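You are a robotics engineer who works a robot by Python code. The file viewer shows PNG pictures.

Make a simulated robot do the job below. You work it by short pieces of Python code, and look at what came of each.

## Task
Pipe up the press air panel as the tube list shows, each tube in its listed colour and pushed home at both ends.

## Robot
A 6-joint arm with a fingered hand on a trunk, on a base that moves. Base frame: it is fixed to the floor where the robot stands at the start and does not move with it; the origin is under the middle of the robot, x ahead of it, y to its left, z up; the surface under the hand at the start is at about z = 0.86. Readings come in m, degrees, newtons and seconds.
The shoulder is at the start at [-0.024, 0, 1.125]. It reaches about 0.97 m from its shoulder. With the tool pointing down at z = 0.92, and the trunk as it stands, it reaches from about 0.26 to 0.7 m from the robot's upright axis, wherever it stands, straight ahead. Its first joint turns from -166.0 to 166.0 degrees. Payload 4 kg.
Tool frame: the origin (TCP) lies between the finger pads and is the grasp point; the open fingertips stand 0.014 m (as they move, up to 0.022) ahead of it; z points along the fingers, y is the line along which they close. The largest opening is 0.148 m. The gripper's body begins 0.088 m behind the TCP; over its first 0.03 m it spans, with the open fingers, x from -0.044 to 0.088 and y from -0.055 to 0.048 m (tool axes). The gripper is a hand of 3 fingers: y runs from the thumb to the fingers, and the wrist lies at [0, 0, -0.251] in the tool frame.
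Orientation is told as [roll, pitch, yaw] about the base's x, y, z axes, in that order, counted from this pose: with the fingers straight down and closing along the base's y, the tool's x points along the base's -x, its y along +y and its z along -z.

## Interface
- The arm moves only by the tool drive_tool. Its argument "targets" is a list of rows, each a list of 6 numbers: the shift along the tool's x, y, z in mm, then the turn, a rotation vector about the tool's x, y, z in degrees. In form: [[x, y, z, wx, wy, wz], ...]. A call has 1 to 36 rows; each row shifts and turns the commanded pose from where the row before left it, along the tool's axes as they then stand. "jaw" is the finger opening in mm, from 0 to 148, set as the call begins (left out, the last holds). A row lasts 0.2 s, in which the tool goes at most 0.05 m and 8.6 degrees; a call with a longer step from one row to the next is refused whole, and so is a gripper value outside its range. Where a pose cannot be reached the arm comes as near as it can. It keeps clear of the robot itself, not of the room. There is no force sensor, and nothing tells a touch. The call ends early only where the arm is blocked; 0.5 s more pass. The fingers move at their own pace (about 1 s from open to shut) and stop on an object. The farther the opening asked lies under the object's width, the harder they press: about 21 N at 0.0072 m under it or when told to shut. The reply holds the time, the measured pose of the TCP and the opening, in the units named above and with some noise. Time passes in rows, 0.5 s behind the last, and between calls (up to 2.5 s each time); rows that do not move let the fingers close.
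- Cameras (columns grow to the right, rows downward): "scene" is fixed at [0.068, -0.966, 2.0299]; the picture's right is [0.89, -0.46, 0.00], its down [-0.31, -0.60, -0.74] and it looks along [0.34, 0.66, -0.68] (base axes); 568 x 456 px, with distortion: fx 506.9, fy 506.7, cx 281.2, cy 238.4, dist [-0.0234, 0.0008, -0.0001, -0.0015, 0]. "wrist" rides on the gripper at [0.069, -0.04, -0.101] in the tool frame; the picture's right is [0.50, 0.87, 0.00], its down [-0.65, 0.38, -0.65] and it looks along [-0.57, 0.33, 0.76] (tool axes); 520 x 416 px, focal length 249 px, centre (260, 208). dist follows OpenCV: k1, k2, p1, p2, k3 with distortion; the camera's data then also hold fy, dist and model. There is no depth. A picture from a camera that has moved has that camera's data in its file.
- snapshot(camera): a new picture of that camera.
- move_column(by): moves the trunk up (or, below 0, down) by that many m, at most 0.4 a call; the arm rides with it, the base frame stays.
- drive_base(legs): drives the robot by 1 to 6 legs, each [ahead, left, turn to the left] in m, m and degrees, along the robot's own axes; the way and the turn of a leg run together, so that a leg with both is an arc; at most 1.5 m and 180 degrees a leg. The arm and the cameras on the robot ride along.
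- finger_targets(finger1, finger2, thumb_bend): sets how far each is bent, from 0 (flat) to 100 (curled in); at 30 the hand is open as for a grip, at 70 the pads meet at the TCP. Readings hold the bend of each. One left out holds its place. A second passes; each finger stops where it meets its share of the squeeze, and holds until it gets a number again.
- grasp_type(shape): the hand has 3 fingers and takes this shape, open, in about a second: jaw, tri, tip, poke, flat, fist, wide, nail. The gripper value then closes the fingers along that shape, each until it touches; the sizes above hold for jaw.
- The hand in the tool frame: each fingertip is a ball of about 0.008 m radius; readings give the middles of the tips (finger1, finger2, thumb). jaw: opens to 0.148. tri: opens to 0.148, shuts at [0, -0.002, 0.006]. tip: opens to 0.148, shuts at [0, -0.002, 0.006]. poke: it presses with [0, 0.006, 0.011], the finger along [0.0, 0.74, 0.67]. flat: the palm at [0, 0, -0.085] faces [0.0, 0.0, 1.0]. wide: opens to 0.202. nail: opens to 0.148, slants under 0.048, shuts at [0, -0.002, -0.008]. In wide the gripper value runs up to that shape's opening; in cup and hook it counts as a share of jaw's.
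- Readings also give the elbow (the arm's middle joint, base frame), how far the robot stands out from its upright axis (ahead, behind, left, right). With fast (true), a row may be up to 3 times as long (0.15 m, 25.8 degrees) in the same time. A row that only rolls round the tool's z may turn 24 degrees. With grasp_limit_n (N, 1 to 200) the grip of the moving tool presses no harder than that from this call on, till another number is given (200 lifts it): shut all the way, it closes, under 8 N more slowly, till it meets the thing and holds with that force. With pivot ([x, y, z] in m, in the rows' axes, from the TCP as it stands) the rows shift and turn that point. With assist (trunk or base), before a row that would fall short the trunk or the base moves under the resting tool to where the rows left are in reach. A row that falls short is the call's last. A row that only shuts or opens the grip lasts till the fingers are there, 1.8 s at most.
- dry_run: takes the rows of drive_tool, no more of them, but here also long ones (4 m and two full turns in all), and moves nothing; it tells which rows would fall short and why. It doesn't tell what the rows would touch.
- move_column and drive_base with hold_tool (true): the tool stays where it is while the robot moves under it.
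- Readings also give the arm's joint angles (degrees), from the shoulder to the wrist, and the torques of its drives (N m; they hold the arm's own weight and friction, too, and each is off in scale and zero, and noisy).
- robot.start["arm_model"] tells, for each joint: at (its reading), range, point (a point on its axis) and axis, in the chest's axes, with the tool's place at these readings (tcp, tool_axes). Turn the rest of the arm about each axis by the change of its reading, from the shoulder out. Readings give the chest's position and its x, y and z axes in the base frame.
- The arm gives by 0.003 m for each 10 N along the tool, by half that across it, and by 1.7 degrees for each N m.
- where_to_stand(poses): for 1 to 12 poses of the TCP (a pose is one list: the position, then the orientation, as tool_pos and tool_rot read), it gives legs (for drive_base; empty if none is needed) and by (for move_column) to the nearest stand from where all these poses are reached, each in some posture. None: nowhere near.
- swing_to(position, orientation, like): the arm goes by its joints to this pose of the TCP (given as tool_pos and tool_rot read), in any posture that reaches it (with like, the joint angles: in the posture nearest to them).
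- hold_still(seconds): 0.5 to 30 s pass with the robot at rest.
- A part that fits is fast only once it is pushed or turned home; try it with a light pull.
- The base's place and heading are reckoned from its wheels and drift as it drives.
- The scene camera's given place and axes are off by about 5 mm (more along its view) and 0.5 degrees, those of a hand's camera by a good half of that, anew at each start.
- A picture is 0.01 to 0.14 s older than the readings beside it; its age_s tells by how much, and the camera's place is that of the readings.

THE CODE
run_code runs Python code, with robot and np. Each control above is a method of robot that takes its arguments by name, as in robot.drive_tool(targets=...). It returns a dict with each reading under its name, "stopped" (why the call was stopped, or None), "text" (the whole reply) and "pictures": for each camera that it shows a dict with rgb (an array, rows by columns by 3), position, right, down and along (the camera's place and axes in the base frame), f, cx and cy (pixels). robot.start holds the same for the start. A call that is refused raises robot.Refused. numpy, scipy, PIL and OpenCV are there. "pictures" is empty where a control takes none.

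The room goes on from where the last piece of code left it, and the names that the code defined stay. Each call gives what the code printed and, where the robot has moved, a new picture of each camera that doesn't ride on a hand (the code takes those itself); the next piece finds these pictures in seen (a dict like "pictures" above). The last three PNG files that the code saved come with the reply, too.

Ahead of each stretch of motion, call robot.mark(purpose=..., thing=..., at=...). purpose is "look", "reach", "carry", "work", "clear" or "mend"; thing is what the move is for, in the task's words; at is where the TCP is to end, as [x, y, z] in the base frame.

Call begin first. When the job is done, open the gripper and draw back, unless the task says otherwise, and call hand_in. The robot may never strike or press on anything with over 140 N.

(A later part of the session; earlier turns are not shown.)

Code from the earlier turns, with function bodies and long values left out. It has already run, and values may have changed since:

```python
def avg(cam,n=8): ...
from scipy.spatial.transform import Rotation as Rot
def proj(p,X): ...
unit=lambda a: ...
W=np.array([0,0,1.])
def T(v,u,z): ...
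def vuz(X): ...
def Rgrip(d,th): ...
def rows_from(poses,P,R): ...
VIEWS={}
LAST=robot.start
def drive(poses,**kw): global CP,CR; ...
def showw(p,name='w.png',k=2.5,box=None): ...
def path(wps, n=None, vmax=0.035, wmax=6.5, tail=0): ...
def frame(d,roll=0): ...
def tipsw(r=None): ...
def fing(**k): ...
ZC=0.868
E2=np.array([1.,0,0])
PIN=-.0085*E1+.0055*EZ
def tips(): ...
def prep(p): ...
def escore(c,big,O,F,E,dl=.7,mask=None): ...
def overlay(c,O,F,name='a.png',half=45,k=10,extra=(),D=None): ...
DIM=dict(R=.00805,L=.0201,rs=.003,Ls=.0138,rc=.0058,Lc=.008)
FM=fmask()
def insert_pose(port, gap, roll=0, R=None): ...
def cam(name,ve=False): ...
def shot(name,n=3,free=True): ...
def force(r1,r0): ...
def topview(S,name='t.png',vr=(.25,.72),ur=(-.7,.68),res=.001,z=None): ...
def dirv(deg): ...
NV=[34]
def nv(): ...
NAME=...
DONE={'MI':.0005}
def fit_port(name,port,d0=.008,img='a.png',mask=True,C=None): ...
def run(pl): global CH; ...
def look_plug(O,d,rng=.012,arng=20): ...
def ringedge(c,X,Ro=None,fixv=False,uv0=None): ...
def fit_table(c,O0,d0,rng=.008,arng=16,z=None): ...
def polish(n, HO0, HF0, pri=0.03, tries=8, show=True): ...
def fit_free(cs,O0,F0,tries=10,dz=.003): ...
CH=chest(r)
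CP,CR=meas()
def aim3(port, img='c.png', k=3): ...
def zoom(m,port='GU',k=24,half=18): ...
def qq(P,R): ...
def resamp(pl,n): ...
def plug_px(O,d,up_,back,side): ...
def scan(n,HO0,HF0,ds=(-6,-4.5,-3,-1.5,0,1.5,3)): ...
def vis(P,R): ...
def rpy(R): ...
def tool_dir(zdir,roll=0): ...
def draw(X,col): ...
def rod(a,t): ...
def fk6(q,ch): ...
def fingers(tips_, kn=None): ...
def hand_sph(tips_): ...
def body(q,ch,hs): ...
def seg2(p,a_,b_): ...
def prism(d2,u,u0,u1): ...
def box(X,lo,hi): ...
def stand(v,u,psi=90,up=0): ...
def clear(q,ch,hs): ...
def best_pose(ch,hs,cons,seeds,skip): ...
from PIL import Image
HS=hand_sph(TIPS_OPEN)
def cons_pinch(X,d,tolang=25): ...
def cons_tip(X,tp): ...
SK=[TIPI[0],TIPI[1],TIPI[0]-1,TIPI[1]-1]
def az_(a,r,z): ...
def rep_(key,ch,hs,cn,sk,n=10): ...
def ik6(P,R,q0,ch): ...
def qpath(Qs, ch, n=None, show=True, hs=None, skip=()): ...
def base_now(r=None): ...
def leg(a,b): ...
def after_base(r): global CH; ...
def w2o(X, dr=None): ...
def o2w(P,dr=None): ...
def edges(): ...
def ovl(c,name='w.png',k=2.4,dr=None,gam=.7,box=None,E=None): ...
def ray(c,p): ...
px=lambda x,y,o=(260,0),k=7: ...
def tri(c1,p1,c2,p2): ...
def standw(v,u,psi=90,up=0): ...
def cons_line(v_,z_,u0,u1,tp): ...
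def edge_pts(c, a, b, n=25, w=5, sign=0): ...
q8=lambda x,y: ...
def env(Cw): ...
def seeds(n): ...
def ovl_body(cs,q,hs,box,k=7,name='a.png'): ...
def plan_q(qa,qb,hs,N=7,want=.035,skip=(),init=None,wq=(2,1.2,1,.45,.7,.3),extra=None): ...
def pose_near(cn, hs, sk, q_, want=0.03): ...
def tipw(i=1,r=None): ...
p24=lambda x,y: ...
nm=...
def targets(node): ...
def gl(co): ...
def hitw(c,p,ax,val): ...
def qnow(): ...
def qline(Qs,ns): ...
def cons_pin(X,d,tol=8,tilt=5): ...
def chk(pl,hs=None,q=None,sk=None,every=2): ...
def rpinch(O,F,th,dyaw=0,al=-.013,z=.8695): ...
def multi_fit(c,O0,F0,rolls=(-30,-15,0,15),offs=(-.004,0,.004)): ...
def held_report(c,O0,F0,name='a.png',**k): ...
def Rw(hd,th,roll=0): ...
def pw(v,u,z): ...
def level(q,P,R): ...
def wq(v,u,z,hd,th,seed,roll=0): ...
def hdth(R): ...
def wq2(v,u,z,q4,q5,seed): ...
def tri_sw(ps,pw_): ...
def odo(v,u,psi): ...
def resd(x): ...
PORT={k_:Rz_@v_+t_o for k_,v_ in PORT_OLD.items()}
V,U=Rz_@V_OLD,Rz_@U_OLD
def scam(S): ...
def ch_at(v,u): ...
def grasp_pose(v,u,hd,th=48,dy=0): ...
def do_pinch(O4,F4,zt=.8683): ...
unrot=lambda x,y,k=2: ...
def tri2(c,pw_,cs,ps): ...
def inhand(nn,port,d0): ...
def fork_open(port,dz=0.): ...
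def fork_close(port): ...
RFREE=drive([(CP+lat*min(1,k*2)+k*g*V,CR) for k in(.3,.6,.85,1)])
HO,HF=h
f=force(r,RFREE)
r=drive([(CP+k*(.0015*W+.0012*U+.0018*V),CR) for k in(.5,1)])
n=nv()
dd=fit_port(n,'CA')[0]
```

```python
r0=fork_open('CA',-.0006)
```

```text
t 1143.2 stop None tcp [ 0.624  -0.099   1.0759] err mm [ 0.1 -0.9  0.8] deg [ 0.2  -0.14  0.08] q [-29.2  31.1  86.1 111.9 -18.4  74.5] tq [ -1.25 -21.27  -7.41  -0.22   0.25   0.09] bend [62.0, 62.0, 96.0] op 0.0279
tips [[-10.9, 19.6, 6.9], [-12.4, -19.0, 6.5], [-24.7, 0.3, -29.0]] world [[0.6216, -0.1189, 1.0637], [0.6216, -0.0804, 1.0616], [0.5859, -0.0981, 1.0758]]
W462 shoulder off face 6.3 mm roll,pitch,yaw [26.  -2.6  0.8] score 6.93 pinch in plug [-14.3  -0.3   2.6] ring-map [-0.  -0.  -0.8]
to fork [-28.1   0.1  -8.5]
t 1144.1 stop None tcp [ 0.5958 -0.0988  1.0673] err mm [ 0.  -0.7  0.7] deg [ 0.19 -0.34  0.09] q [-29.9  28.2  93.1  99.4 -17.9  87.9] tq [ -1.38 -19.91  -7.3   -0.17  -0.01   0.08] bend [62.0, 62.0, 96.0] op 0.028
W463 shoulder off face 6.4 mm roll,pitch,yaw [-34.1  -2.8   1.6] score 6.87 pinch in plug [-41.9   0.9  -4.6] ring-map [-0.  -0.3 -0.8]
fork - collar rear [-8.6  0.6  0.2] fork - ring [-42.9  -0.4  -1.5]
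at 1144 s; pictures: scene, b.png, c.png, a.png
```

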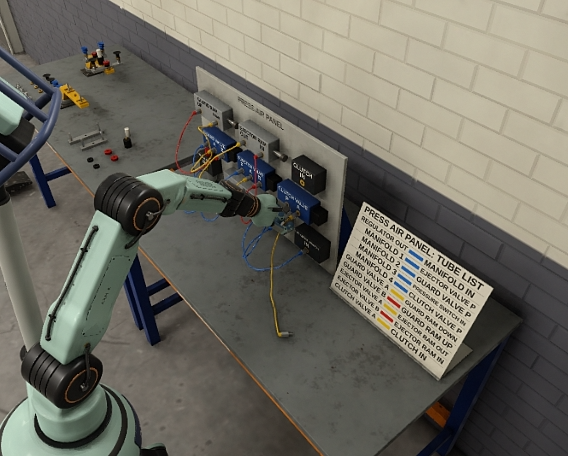

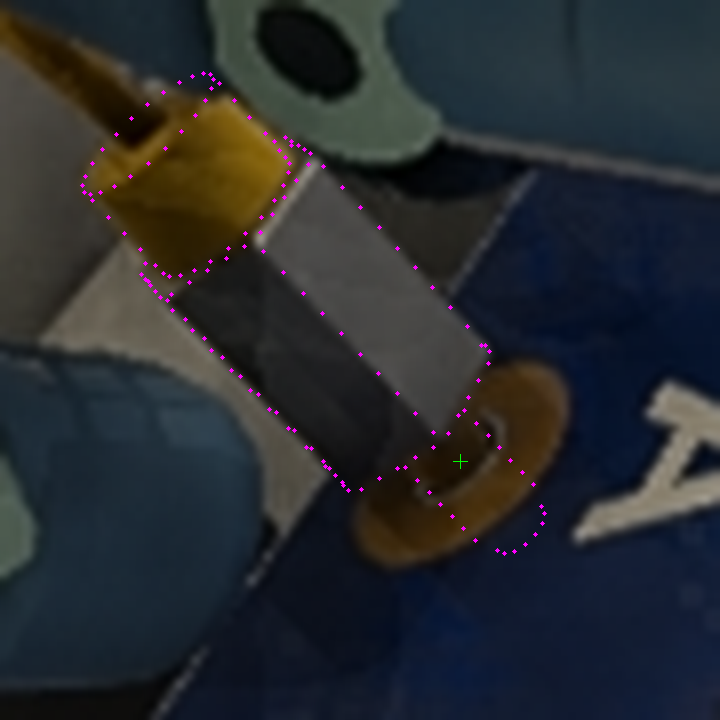

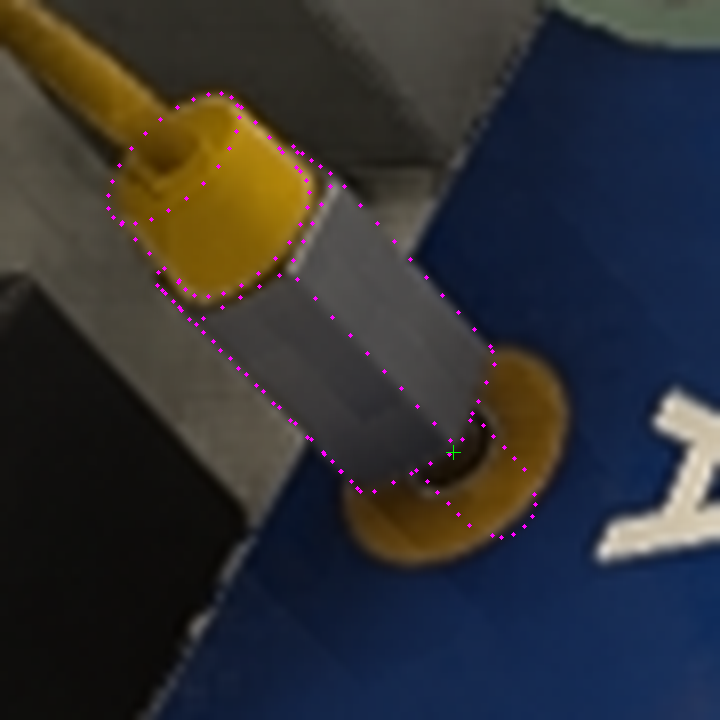

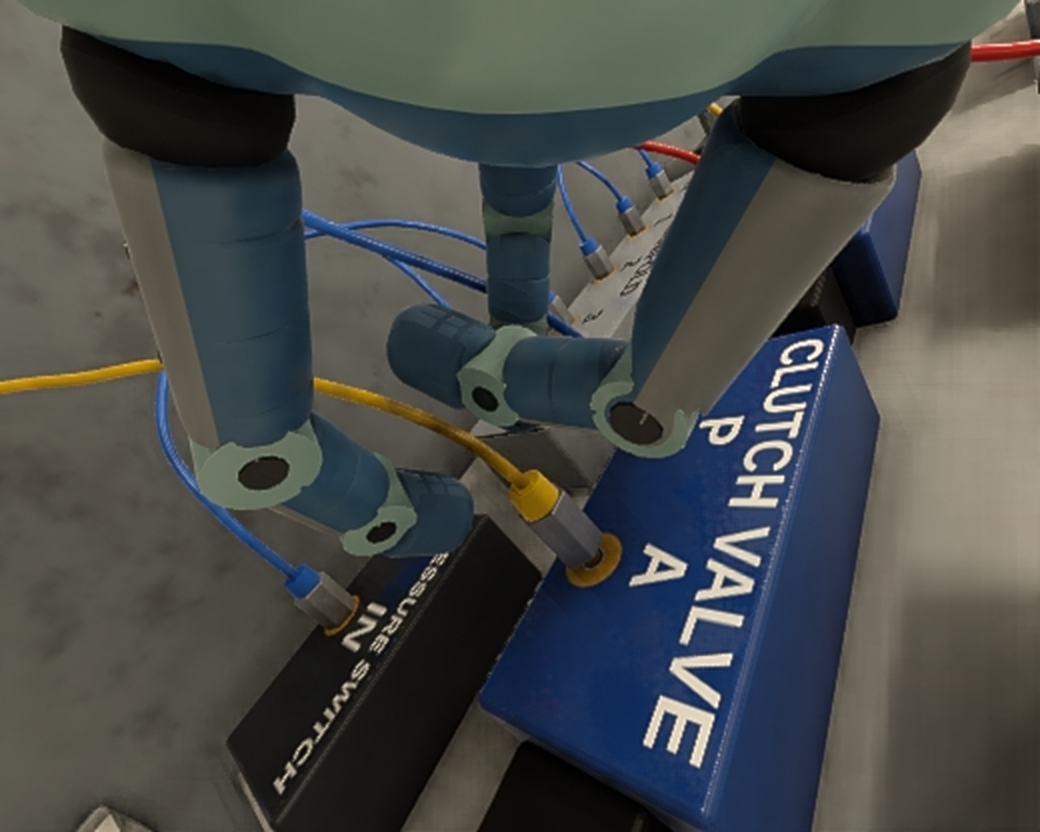

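```python
dd,Opl,Fpl,mid=fork_close('CA')
```

```text
t 1145.0 stop None tcp [ 0.5958 -0.0988  1.067 ] err mm [ 0.  -0.7  0.4] deg [ 0.2  -0.14  0.08] q [-29.9  28.3  93.   99.7 -17.9  87.6] tq [ -1.18 -21.32  -7.29  -0.35   0.08   0.09] bend [69.0, 69.0, 96.0] op 0.0273
tips [[-4.3, 9.0, 7.2], [-5.0, -8.9, 7.5], [-24.7, 0.3, -29.0]] world [[0.5983, -0.1081, 1.0594], [0.5986, -0.0902, 1.0581], [0.5578, -0.0978, 1.0669]]
W464 shoulder off face 6.4 mm roll,pitch,yaw [26.3 -1.4 -0. ] score 6.86 pinch in plug [-36.5  -0.4  -1.6] ring-map [-0.  -0.4 -0.6]
fork - collar rear [-8.5 -0.3 -1.8] fork - ring [-42.9  -0.3  -2.6]
at 1145 s; pictures: scene, c.png, a.png
```

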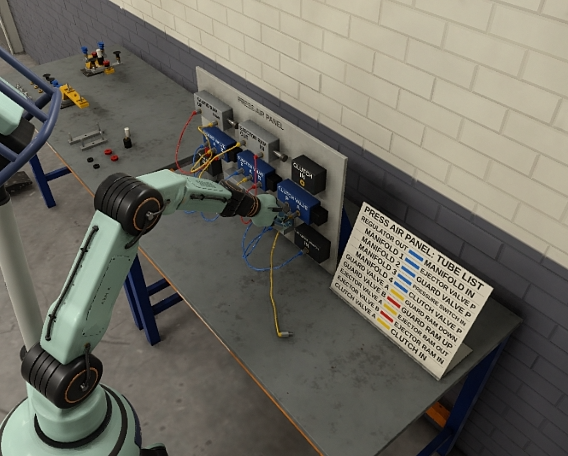

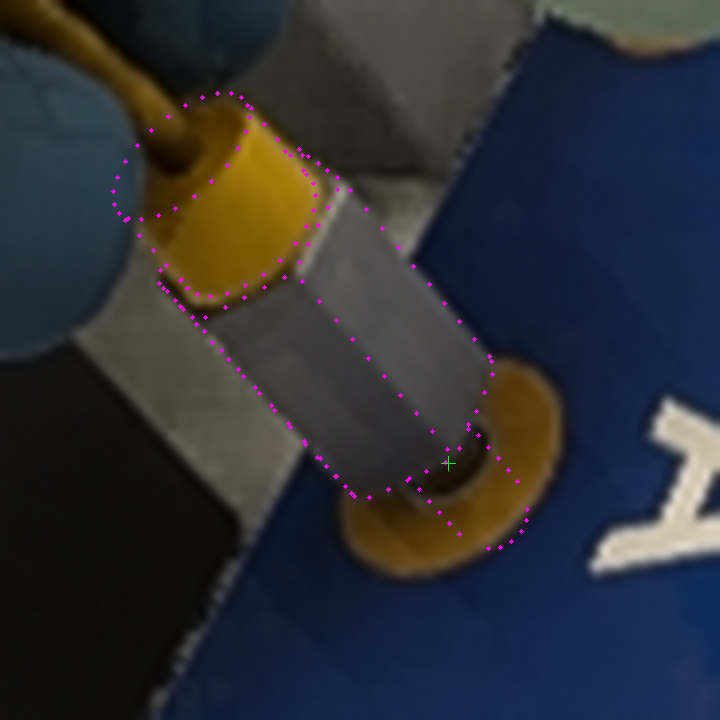

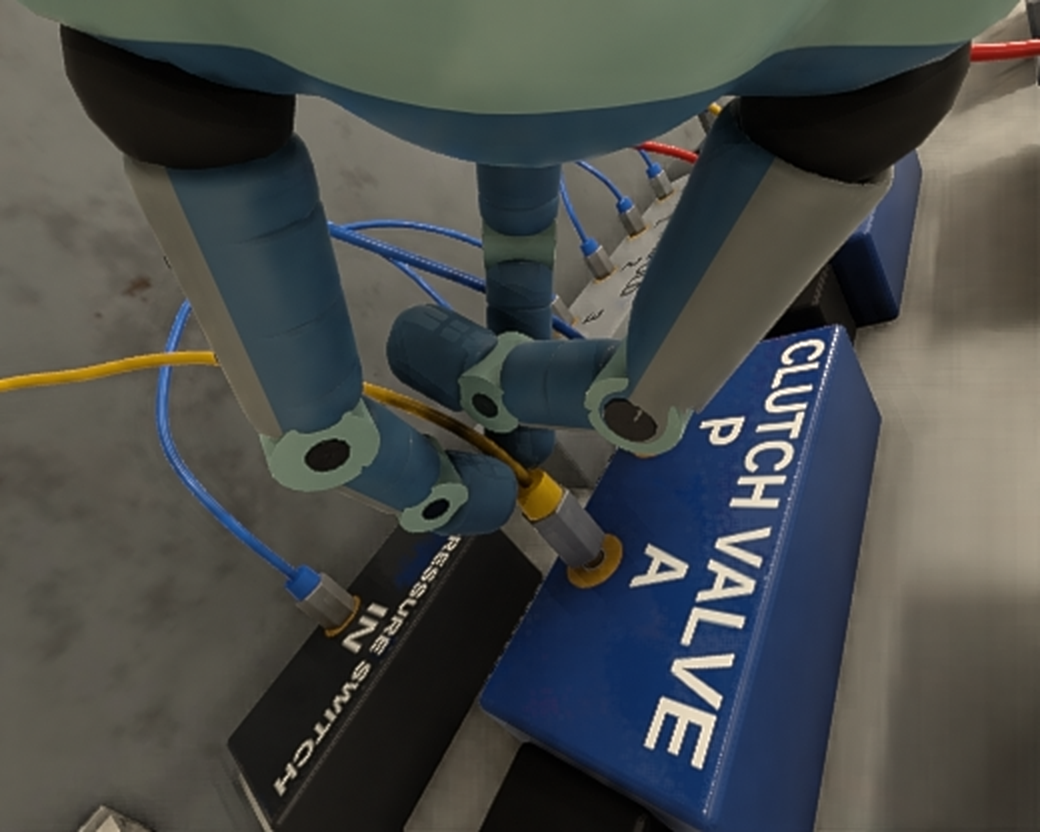

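```python
robot.mark(purpose='work',thing='push the tube home in '+NAME['CA'],at=[float(x) for x in CP+.014*V])
D=.0365-.035+dd+.006
r=drive([(CP+k*D*V+.0010*W*min(1,4*k),CR) for k in(.16,.38,.6,.8,.93,1)]);print('push %.1f mm, force'%(D*1000),np.round(force(r,r0),1));tips()
n=nv();shot(n,4,free=False);dd=fit_port(n,'CA',img='b.png')[0]
```

```text
t 1146.7 stop None tcp [ 0.6047 -0.0983  1.067 ] err mm [-5.  -0.2 -0.6] deg [ 0.11  0.06 -0.02] q [-29.7  29.5  90.5 104.5 -18.2  82.6] tq [  0.07 -24.84 -13.91  -1.25   0.9    0.11] bend [70.0, 70.0, 98.0] op 0.0313
push 13.9 mm, force [15.7  1.2  4.2]
tips [[-1.9, 8.6, 6.6], [-2.1, -8.3, 6.2], [-25.9, -0.5, -33.3]] world [[0.6082, -0.1072, 1.0616], [0.6083, -0.0903, 1.0611], [0.5626, -0.0963, 1.0688]]
W465 shoulder off face -1.6 mm roll,pitch,yaw [26.4  0.8 -4. ] score 6.46 pinch in plug [-35.8  -2.2  -0.2] ring-map [-0.   0.6 -0.9]
at 1147 s; pictures: scene, b.png
```

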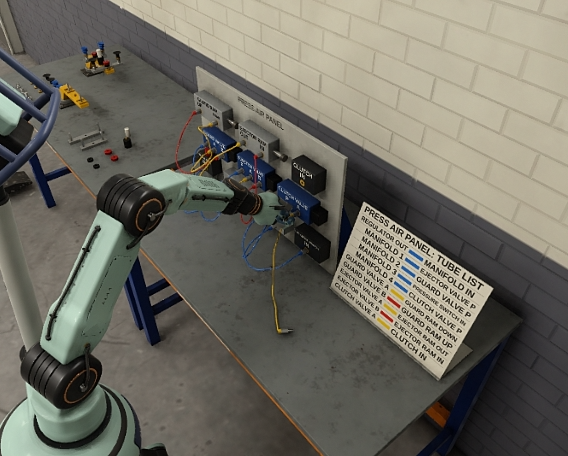

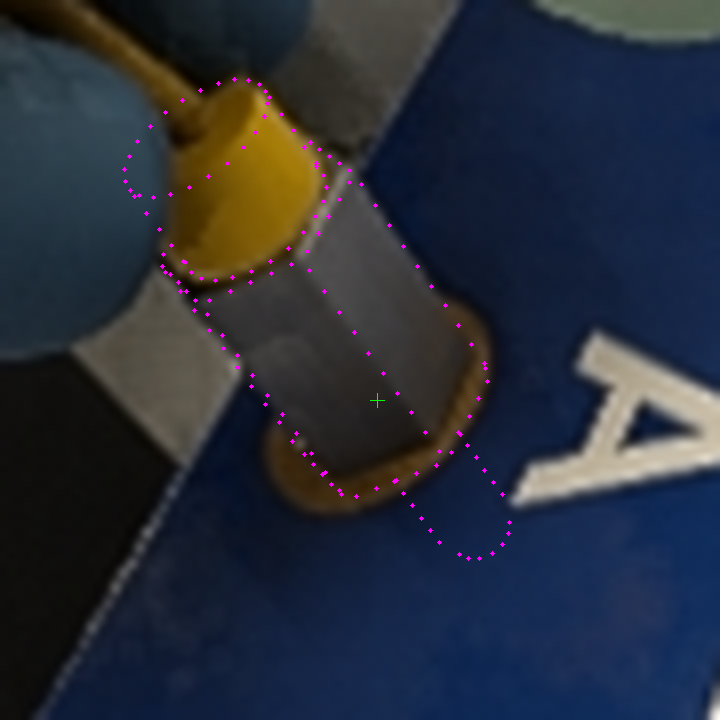

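```python
robot.mark(purpose='clear',thing='tube at '+NAME['CA'],at=[float(x) for x in CP-.013*V])
r=drive([(CP-k*V,CR) for k in(.0065,.013)]);print('pull',np.round(force(r,r0),1))
r=fing(finger1=62.4,finger2=62.4)
n=nv();shot(n,6);DONE['CA']=fit_port(n,'CA',mask=False)[0]
S=avg('scene',8);topview(S,'t.png',vr=(.33,.53),ur=(-.42,-.14),res=.00028)
```

```text
t 1148.0 stop None tcp [ 0.5975 -0.0986  1.069 ] err mm [ 0.8 -0.6  1.4] deg [ 0.09 -0.34  0.09] q [-29.9  28.2  92.8 100.3 -18.   87. ] tq [ -1.43 -20.23  -5.31  -0.06  -0.14   0.09] bend [68.0, 68.0, 97.0] op 0.0298
pull [-4.2 -0.4  0.1]
t 1149.4 stop None tcp [ 0.5962 -0.098   1.0704] err mm [-0.6  0.   2.8] deg [ 0.2  -0.24  0.09] q [-30.   28.   93.1 100.3 -18.1  87.1] tq [ -1.22 -20.12  -7.26  -0.19   0.06   0.1 ] bend [62.0, 62.0, 96.0] op 0.0287
tips [[-11.4, 20.6, 6.4], [-10.9, -19.2, 6.9], [-26.2, 0.2, -30.3]] world [[0.5931, -0.1189, 1.0582], [0.5951, -0.0792, 1.057], [0.5562, -0.0969, 1.0699]]
W466 shoulder off face 0.8 mm roll,pitch,yaw [25.8 -1.2  0.1] score 6.77 pinch in plug [-47.3  -0.5  -4.1] ring-map [-0.   0.  -0.6]
at 1150 s; pictures: scene, a.png, t.png
```

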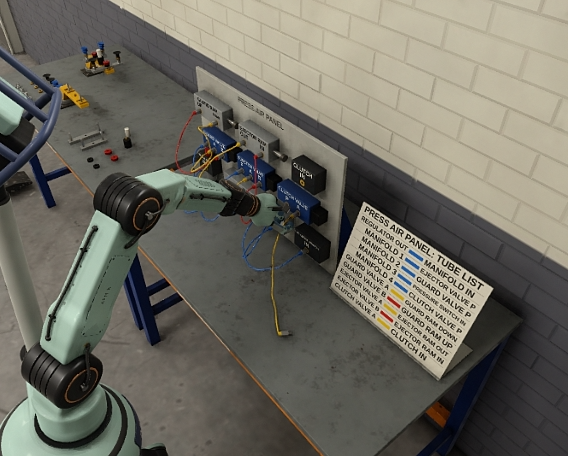

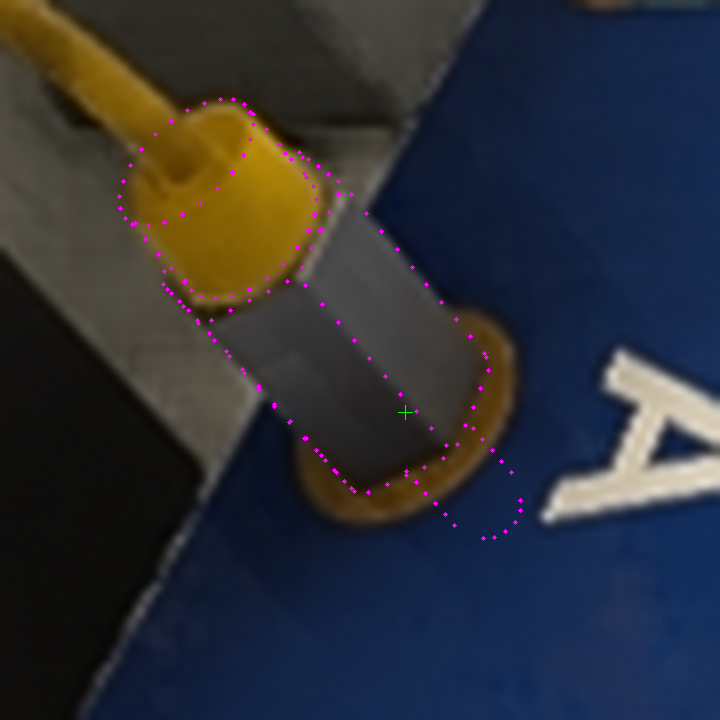

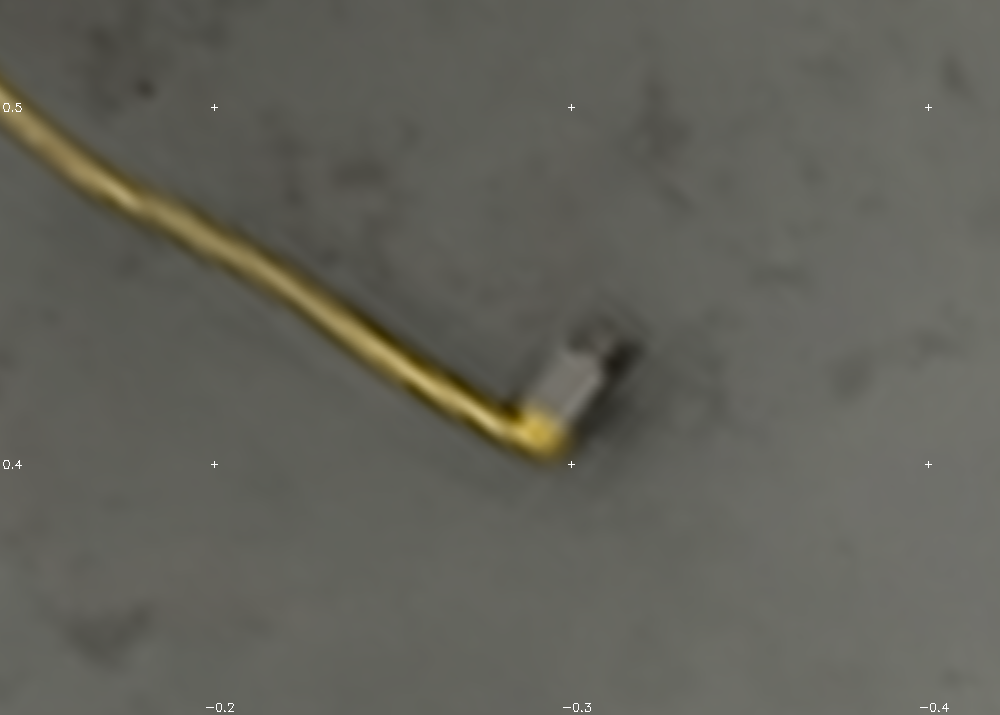

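```python
print({k:round(v*1000,1) for k,v in DONE.items()})
for i in range(3):
    n=nv();shot(n,6);fit_port(n,'CA',mask=False,img=None)
OL=T(.428,-.307,ZC)
for hd in(-30,-36,-42):
    Pg_,R_=grasp_pose(.428,-.307,hd,51);print(hd,qq(Pg_,R_)[1])
d=dirv(-37);R=Rgrip(d,51);Pn=OL-.014*d-R@PIN+.055*W-.028*d+.016*(R@E2);print(np.round(vuz(Pn),3),qq(Pn,R))
Q=[qnow()]
for w in [(.577,-.099,1.10,-2,50),(.50,-.17,1.10,-16,50),(.425,-.265,1.02,-32,51)]: Q.append(wq(*w,Q[-1]))
Q.append(ik6(Pn,R,Q[-1],CH)[0])
pl,QQ=qpath(Q,CH,hs=HS,skip=SK);print(robot.dry_run(targets=rows_from(pl[:36],CP,CR))['text'][:60])
```

```text
{'MI': 0.5, 'RO': np.float64(0.0), 'M1': np.float64(-0.1), 'EP': np.float64(-0.0), 'M2': np.float64(-0.4), 'GP': np.float64(1.2), 'M3': np.float64(-0.2), 'PS': np.float64(0.5), 'M4': np.float64(-0.2), 'CP': np.float64(-0.2), 'GA': np.float64(1.0), 'GD': np.float64(0.7), 'GB': np.float64(1.1), 'GU': np.float64(-0.4), 'EA': np.float64(0.1), 'EO': np.float64(0.1), 'EB': np.float64(-0.4), 'EI': np.float64(-0.1), 'CA': np.float64(0.8)}
W467 shoulder off face 1.1 mm roll,pitch,yaw [25.9  1.6  1.3] score 6.76 pinch in plug [-46.7   0.5  -6.4] ring-map [-0.   0.  -0.6]
W468 shoulder off face 0.8 mm roll,pitch,yaw [25.7 -1.2  0.1] score 6.83 pinch in plug [-47.3  -0.5  -4.1] ring-map [-0.   0.  -0.6]
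W469 shoulder off face 0.9 mm roll,pitch,yaw [26.  -0.9  0.9] score 6.73 pinch in plug [-47.2   0.1  -4.5] ring-map [-0.   0.  -0.6]
-30 [-18, 35, 129, 40, -46, 171]
-36 [-20, 36, 127, 51, -46, 168]
-42 [-22, 37, 124, 61, -47, 164]
[ 0.386 -0.295  0.933] [[-23, 26, 134, -123, 45, -16], [-23, 26, 134, 57, -45, 164]]
(0.577, -0.099, 1.1, -2, 50) [-30  23  96 107 -18  82]  [231 431 105 124 182]
(0.5, -0.17, 1.1, -16, 50) [-30  14 111  94 -27 105]  [231 503 177 189 214]
(0.425, -0.265, 1.02, -32, 51) [-25  15 127  72 -37 140]  [151 573 248 271 230]
[-30  26  94 104 -18  84] [ 0.589 -0.098  1.083] clear {'table': 214, 'wall': 421, 'panel': 95, 'gusset': 114, 'list': 172}
[-30  21  99 104 -20  87] [ 0.562 -0.115  1.098] clear {'table': 230, 'wall': 447, 'panel': 121, 'gusset': 138, 'list': 184}
[-30  16 107  97 -25  99] [ 0.523 -0.151  1.099] clear {'table': 230, 'wall': 484, 'panel': 158, 'gusset': 171, 'list': 200}
[-29  14 115  89 -29 112] [ 0.488 -0.191  1.08 ] clear {'table': 211, 'wall': 516, 'panel': 190, 'gusset': 202, 'list': 214}
[-27  15 121  81 -33 126] [ 0.458 -0.231  1.047] clear {'table': 178, 'wall': 543, 'panel': 217, 'gusset': 234, 'list': 216}
[-25  16 127  73 -37 139] [ 0.429 -0.262  1.018] clear {'table': 149, 'wall': 570, 'panel': 246, 'gusset': 268, 'list': 228}
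[-24  20 131  65 -41 151] [ 0.409 -0.282  0.977] clear {'table': 108, 'wall': 590, 'panel': 268, 'gusset': 290, 'list': 231}
[-23  24 133  59 -44 160] [ 0.392 -0.292  0.944] clear {'table': 75, 'wall': 606, 'panel': 286, 'gusset': 308, 'list': 235}
[-23  26 134  57 -45 164] [ 0.386 -0.295  0.933] clear {'table': 63, 'wall': 612, 'panel': 292, 'gusset': 315, 'list': 238}
rows 16 max step 30.5 3.8
every row is in reach
fingertips at the last pose, as now be
at 1150 s; pictures: scene
```

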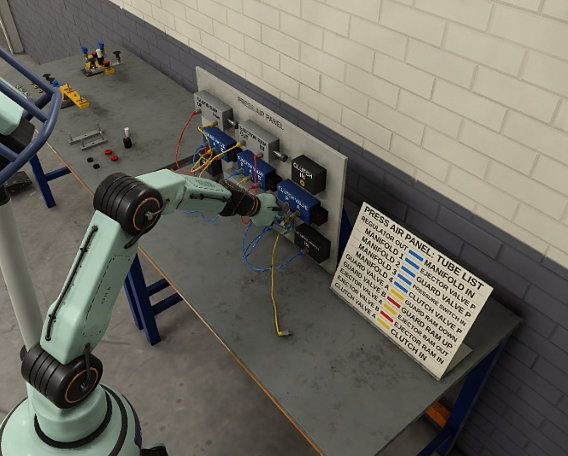

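```python
def prof(name,port,ro,ds=np.arange(-.6,2.3,.2),ret=False):
    c=cam(name);big=prep(c);C=ringedge(c,PORT[port])[0];F0=frame(V);out=[]
    for d_ in ds:
        def pose(x):
            F=F0@Rot.from_rotvec([0,x[1],x[2]]).as_matrix()@Rot.from_rotvec([x[0],0,0]).as_matrix();return C+x[3]*U+x[4]*W-d_*.001*F[:,0],F
        x=np.array([np.radians(ro),0,0,0,0]);O,F=pose(x);E=edges((c['position']-O)@F,DIM);X=O+E[0]@F.T;uv=np.round(proj(c,X)).astype(int).clip(0,415);m=(1.-FM[uv[:,1],uv[:,0]])*(E[0][:,0]<.0005)
        x,s=nm(lambda y:escore(c,big,*pose(y),E,.7,m)-.15*((y[3]/.0003)**2+(y[4]/.0003)**2)-.05*((y[1]/.02)**2+(y[2]/.02)**2),x,[.05,.01,.01,.0002,.0002],200);out.append(s)
    out=np.array(out);print(name,port,'best %.1f'%ds[out.argmax()],np.round(out,2))
for a in(('W465','CA',26),('W466','CA',26),('W468','CA',26),('W421','EB',21),('W422','EB',21),('W445','EI',22),('W447','EI',22)): prof(*a)
Image.fromarray(np.vstack([np.hstack([zoom(k,p,11) for k,p in row]) for row in((('W465','CA'),('W468','CA'),('W447','EI')),(('W421','EB'),('W422','EB'),('W445','EI')))])).save('a.png')
```

```text
W465 CA best 0.0 [5.85 5.91 5.95 5.99 5.95 5.82 5.76 5.66 5.37 5.32 5.01 4.96 5.05 5.   4.94]
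W466 CA best 1.0 [5.87 6.14 6.26 6.39 6.5  6.59 6.64 6.73 6.74 6.73 6.66 6.57 6.47 6.33 6.16]
W468 CA best 1.0 [5.93 6.19 6.31 6.45 6.56 6.64 6.7  6.78 6.8  6.78 6.72 6.62 6.51 6.38 6.2 ]
W421 EB best 0.2 [5.84 5.94 6.34 6.43 6.44 6.34 6.2  6.08 5.92 5.75 5.61 5.28 5.17 5.1  5.03]
W422 EB best 0.0 [5.76 5.85 5.93 5.97 5.97 5.92 5.95 5.94 5.91 5.84 5.76 5.63 5.49 5.32 5.16]
W445 EI best 0.8 [4.97 5.06 5.22 5.32 5.44 5.53 5.58 5.61 5.6  5.6  5.53 5.49 5.47 5.4  5.32]
W447 EI best 0.2 [5.75 5.96 6.12 6.19 6.22 6.19 6.12 6.02 5.89 5.72 5.59 5.46 5.1  5.03 5.03]
at 1150 s; pictures: a.png
```

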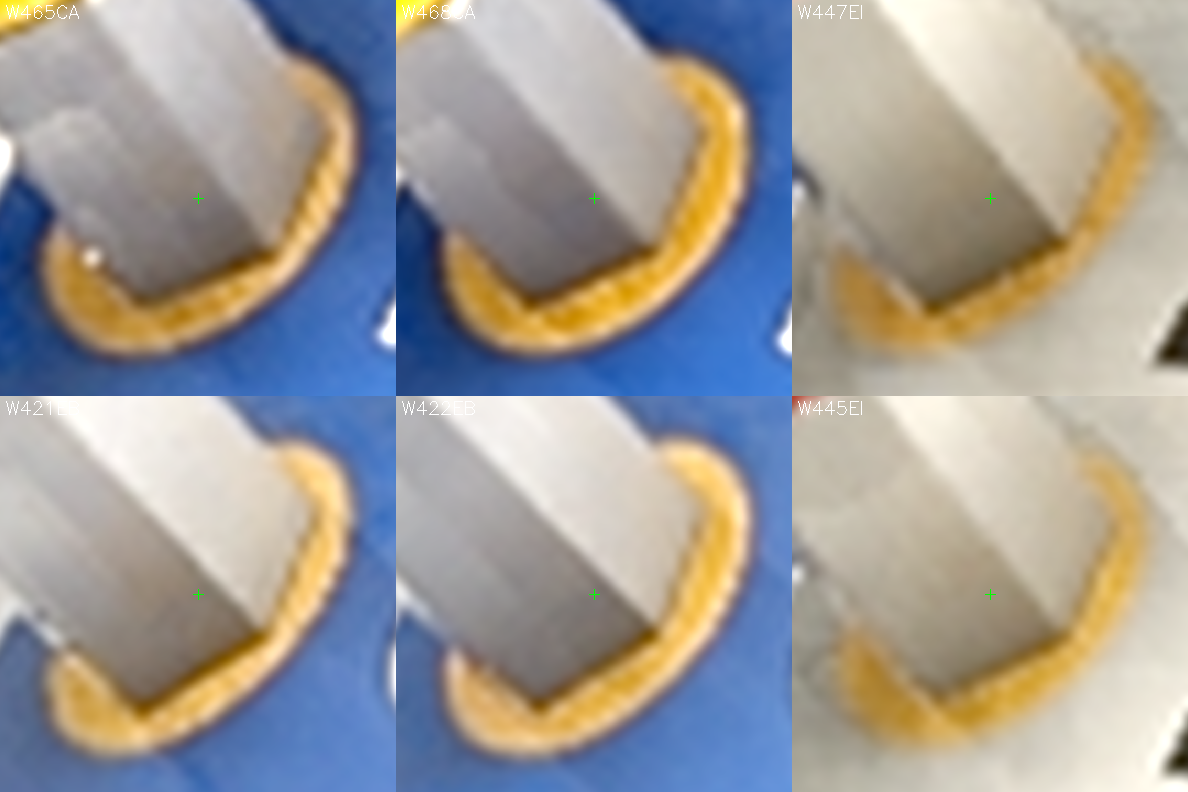

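```python
robot.mark(purpose='reach',thing='yellow tube for the clutch, second end',at=[float(x) for x in Pn])
r=run(pl)
O,F=look_plug(OL,dirv(-37));print(np.round(vuz(O),4),np.round(vuz(F[:,0]),3))
c=cam('W%d'%NV[0]);O_,F_=fit_free(c,O,F,tries=8);overlay(c,O,F,'a.png',k=8)
```

```text
t 1153.3 stop None tcp [ 0.3866 -0.2945  0.9339] err mm [0.9 0.7 1.1] deg [-0.18 -0.24 -0.25] q [-22.6  25.9 134.1  56.9 -45.4 163.9] tq [ -0.56 -15.75  -3.42  -0.01  -0.64   0.04] bend [62.0, 62.0, 97.0] op 0.0277
plug [ 0.4308 -0.3091  0.8677] dir -35.1 roll -40.9 score 5.92
[ 0.4308 -0.3091  0.8677] [ 0.818 -0.576  0.   ]
5.67 [ 0.4326 -0.309   0.8655] centre z 0.8653 dir -35.8 pitch 1.1
5.67 [ 0.4327 -0.309   0.8653] centre z 0.8651 dir -35.8 pitch 1.1
5.67 [ 0.4323 -0.309   0.8659] centre z 0.8657 dir -35.8 pitch 1.1
5.67 [ 0.4323 -0.309   0.8658] centre z 0.8657 dir -35.7 pitch 0.9
5.66 [ 0.4333 -0.309   0.8647] centre z 0.8643 dir -36.2 pitch 1.8
at 1153 s; pictures: scene, w.png, a.png
```

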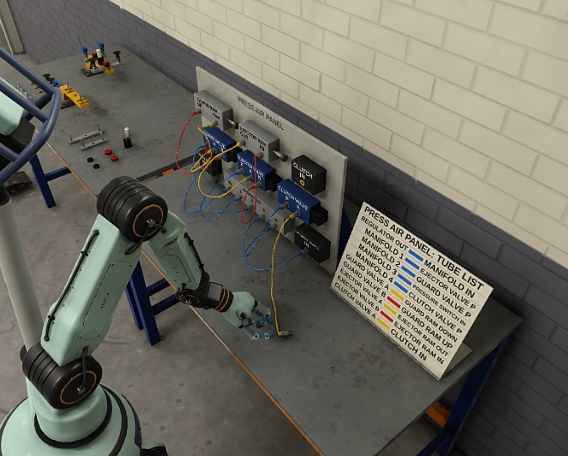

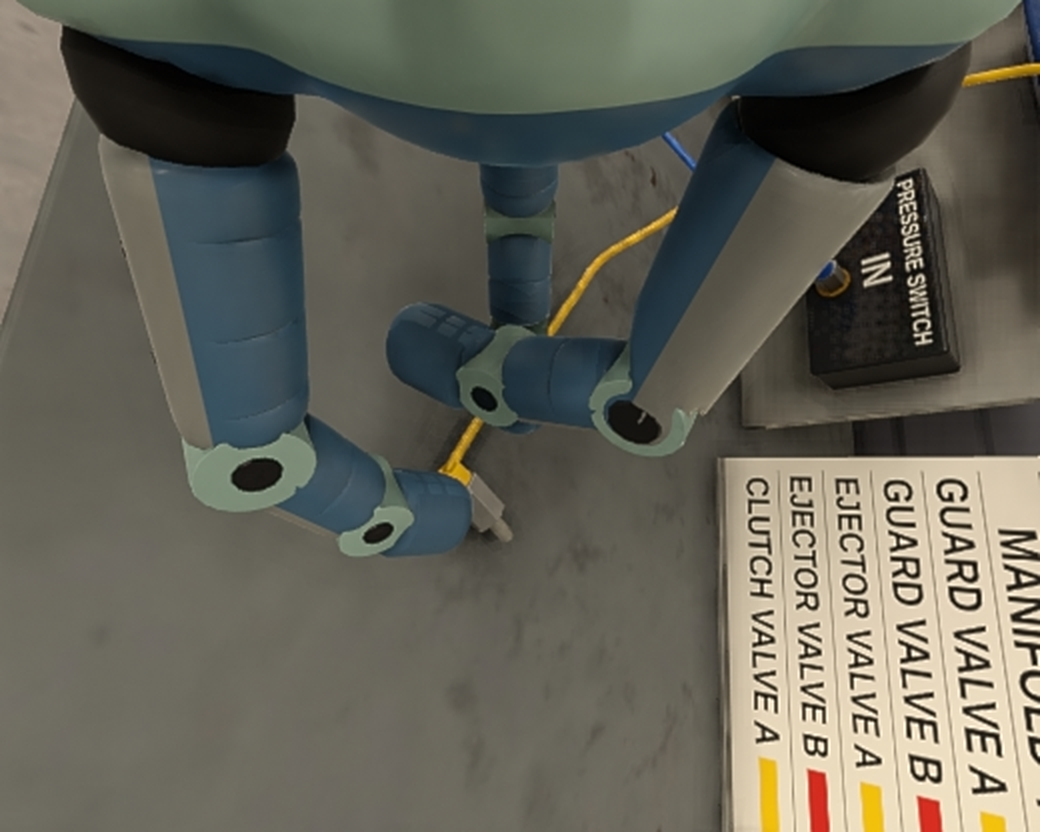

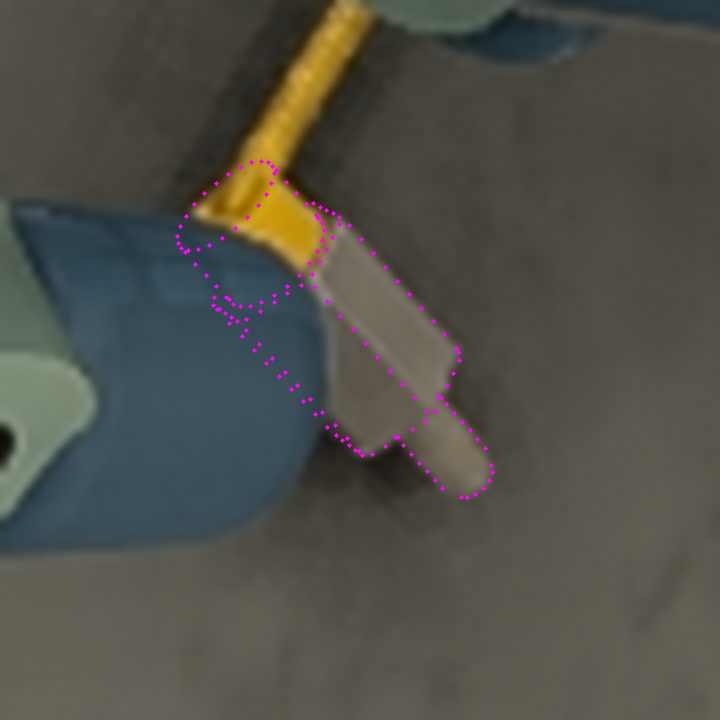

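```python
n=nv();shot(n,3);O2,F2=fit_table(cam(n),O,F[:,0],.005,8);mv=np.linalg.norm(O2-O);print('moved %.1f'%(mv*1000));assert mv<.0025
O,F=O2,F2;d=unit(F[:,0]*[1,1,0]);R=Rgrip(d,51);t=np.mean(LAST['fingertips'][:2],0);Pg=O-.0115*d-R@t;Pg[2]=.8708-(R@t)[2];print(qq(Pg,R),np.round(vuz(Pg),4))
robot.mark(purpose='reach',thing='yellow tube for the clutch, second end',at=[float(x) for x in Pg])
r=run(path([(Pg+.02*W+.001*(R@E2),R,2.3),(Pg,R,2.3)]));tips()
n=nv();shot(n,6,free=False);c=cam(n);O4,F4=fit_free(c,O,F,tries=8);overlay(c,O4,F4,'a.png');Fd=frame(unit(F4[:,0]*[1,1,0]));print('tips rel',np.round((tipsw()[:2]-O4)@Fd*1000,1).tolist());showw(VIEWS[n],'b.png',2)
```

```text
plug [ 0.4307 -0.3091  0.8677] dir -35.0 roll 18.6 score 5.93
moved 0.1
[[-19, 36, 127, -131, 45, -12], [-19, 36, 127, 49, -45, 168]] [ 0.4232 -0.303   0.8837]
t 1154.8 stop None tcp [ 0.4257 -0.302   0.8854] err mm [2.5 1.  1.7] deg [-0.08  0.06 -0.29] q [-19.5  35.5 126.4  49.9 -45.1 167. ] tq [ -1.03 -18.24  -3.01  -0.03  -0.69   0.01] bend [62.0, 62.0, 97.0] op 0.0278
tips [[-11.4, 20.6, 6.4], [-10.9, -19.2, 6.9], [-25.6, -0.6, -29.2]] world [[0.412, -0.3176, 0.8725], [0.4356, -0.2855, 0.8726], [0.3944, -0.2791, 0.8839]]
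7.22 [ 0.4311 -0.3089  0.8681] centre z 0.8681 dir -34.7 pitch 0.0
7.22 [ 0.4311 -0.3089  0.8681] centre z 0.8681 dir -34.7 pitch 0.0
7.22 [ 0.4311 -0.3089  0.8681] centre z 0.8681 dir -34.7 pitch 0.0
7.22 [ 0.4311 -0.3089  0.8681] centre z 0.8680 dir -34.7 pitch 0.1
7.22 [ 0.4312 -0.3089  0.8679] centre z 0.8679 dir -34.7 pitch 0.1
tips rel [[-10.7, -18.0, 4.5], [-9.6, 21.8, 4.5]]
at 1155 s; pictures: scene, a.png, b.png
```

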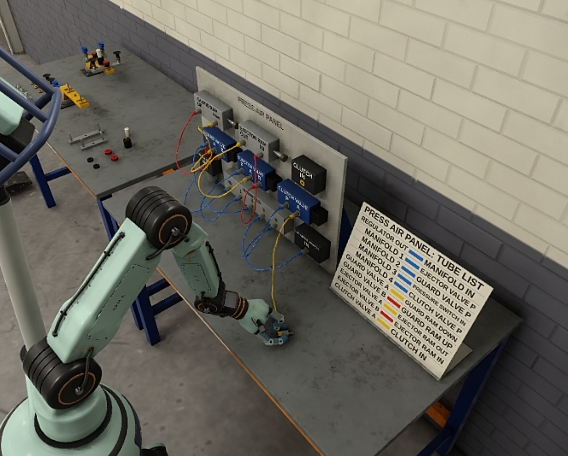

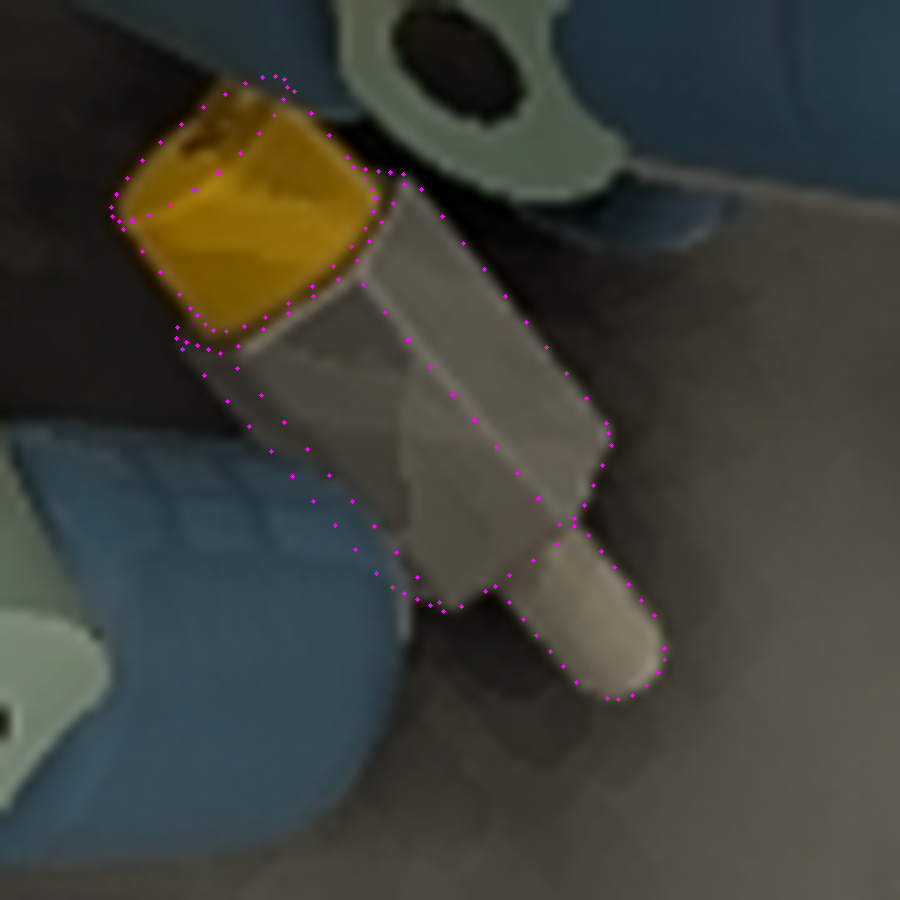

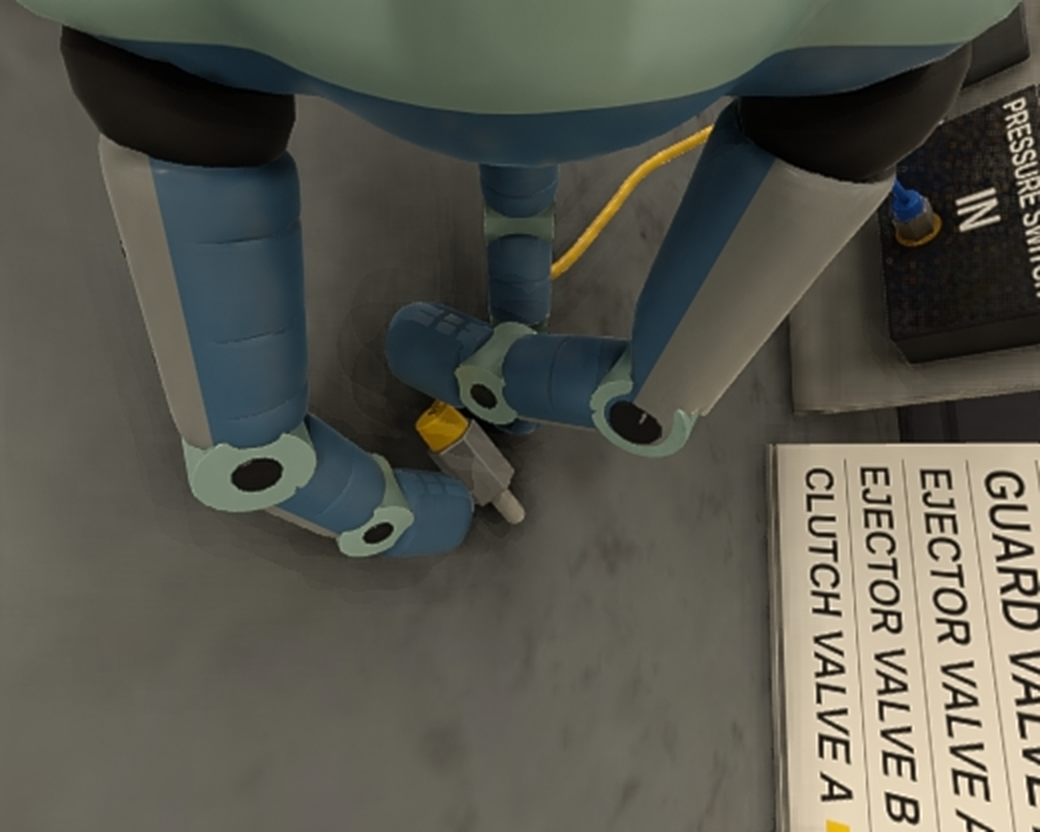

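```python
dl=Fd@np.array([-.0005,-.0013,-.0012])
r=drive([(CP+.6*dl,CR),(CP+dl,CR)]);rel_=(tipsw()[:2]-O4)@Fd*1000;print('tips rel',np.round(rel_,1).tolist())
assert abs(rel_[:,1].mean())<2.2
do_pinch(O4,F4,zt=.8686)
```

```text
t 1155.7 stop None tcp [ 0.4231 -0.3036  0.8824] err mm [ 1.   0.2 -0.1] deg [-0.08  0.06 -0.29] q [-19.3  35.7 126.8  49.3 -45.4 167.6] tq [ -0.47 -17.97  -2.74   0.02  -0.75   0.03] bend [62.0, 62.0, 96.0] op 0.0278
tips rel [[-12.0, -20.8, 1.5], [-10.9, 19.0, 1.5]]
t 1156.8 stop None tcp [ 0.4232 -0.3036  0.8826] err mm [1.1 0.1 0.1] deg [-0.08  0.06 -0.19] q [-19.3  35.6 126.8  49.4 -45.4 167.6] tq [ -0.59 -17.65  -2.67  -0.05  -0.74   0.09] bend [65.0, 65.0, 97.0] op 0.0268
tips [[-9.1, 15.2, 6.1], [-9.1, -14.8, 5.6], [-25.6, -0.6, -29.2]] world [[0.4136, -0.3155, 0.8717], [0.4306, -0.2908, 0.872], [0.3918, -0.2808, 0.8811]]
0.8717464474631 -0.0031464474630999995
t 1157.6 stop None tcp [ 0.424  -0.3018  0.8783] err mm [ 1.9  2.  -1. ] deg [-0.    0.   -0.19] q [-19.4  36.2 126.7  49.  -45.7 168.1] tq [ -0.4  -18.16  -2.54  -0.01  -0.58   0.11] bend [65.0, 65.0, 97.0] op 0.0271
settled [[-10.6, -13.0, -0.7], [-10.0, 17.1, 0.1]] [-0.134  -0.0446 -0.5903]
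t 1158.5 stop None tcp [ 0.4239 -0.302   0.8784] err mm [ 1.8  1.7 -0.9] deg [-0.08  0.06 -0.29] q [-19.4  36.2 126.7  49.1 -45.7 168.1] tq [ -0.24 -17.27  -2.98  -0.1   -0.53   0.04] bend [65.0, 65.0, 96.0] op 0.0299
tips [[-5.9, 13.1, 9.1], [-5.8, -13.3, 8.2], [-25.6, -0.6, -29.2]] world [[0.4191, -0.3147, 0.8681], [0.4338, -0.2928, 0.8687], [0.3926, -0.2792, 0.8769]]
tip distance 26.4
held: score 7.22 pitch up 0.1 yaw left 3.2 roll 14.6; pinch in plug frame [-12.7   0.9   3.5] tip(tool) [ 8.4 -1.5 31.2] spread [0.2, 0.4, 0.4, 2.2]
at 1159 s; pictures: scene, b.png
```

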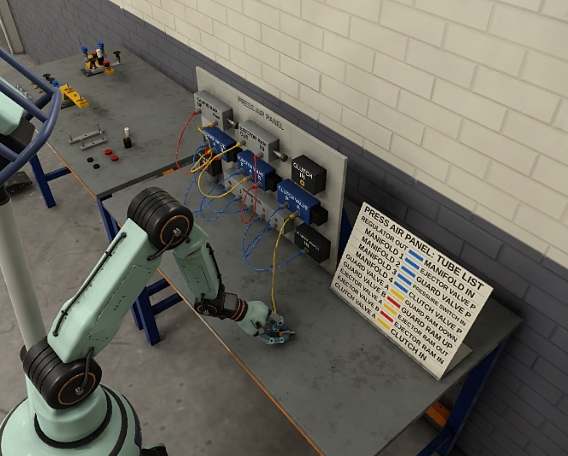

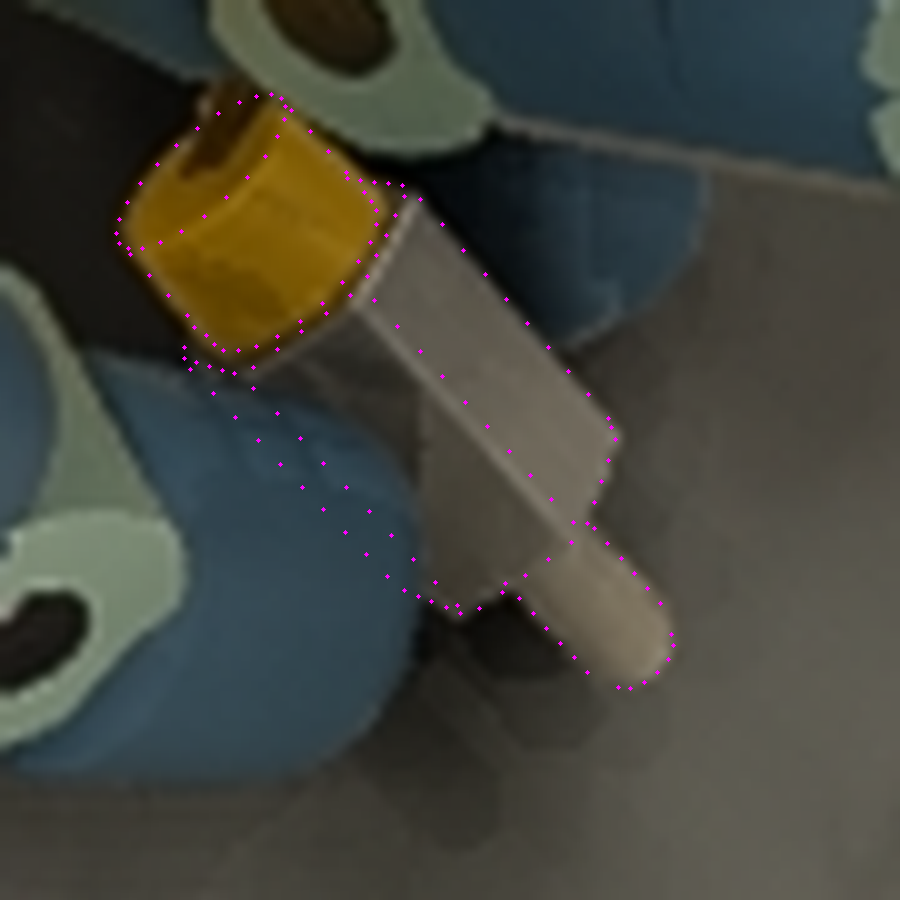

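```python
HF=HF@Rot.from_rotvec([np.radians(9),0,0]).as_matrix()
PORT['CI']=T(.6420,-.1118,1.1808)
Pg,Rg=insert_pose('CI',.013,0)
robot.mark(purpose='carry',thing='yellow tube, second end, to CLUTCH IN',at=[float(x) for x in Pg])
r=run(path([(CP+.008*W+.001*U,CR,1.6),(CP+.04*W+.007*U+.003*V,CR,2.2)]));tips()
n=nv();shot(n,8);c=cam(n);h=polish(n,HO,HF,pri=.05);P,R=c['T'];overlay(c,P+R@h[0],R@h[1],'a.png');showw(VIEWS[n],'b.png',2)
```

```text
t 1159.9 stop None tcp [ 0.4251 -0.296   0.9181] err mm [ 0.   0.8 -1.2] deg [ 0.03  0.22 -0.19] q [-20.6  30.2 127.4  54.8 -42.8 161.8] tq [ -0.92 -17.17  -3.61  -0.06  -0.75   0.05] bend [65.0, 65.0, 96.0] op 0.029
tips [[-7.1, 13.2, 8.0], [-6.5, -13.6, 9.6], [-25.6, -0.6, -29.2]] world [[0.4189, -0.3078, 0.9076], [0.4356, -0.2868, 0.907], [0.3937, -0.2731, 0.9167]]
 6.71 pitch -1.4 yaw 2.7 [-12.3  -0.3   3.2] [ 6.9 -1.7 31.2]
 6.54 pitch -3.1 yaw 3.7 [-12.9  -0.3   3.3] [ 6.5 -2.2 32.1]
 6.54 pitch -3.2 yaw 3.8 [-12.8  -0.2   3.1] [ 6.6 -2.1 31.9]
 6.54 pitch -2.9 yaw 3.6 [-13.1  -0.4   3.5] [ 6.5 -2.3 32.3]
at 1160 s; pictures: scene, a.png, b.png
```

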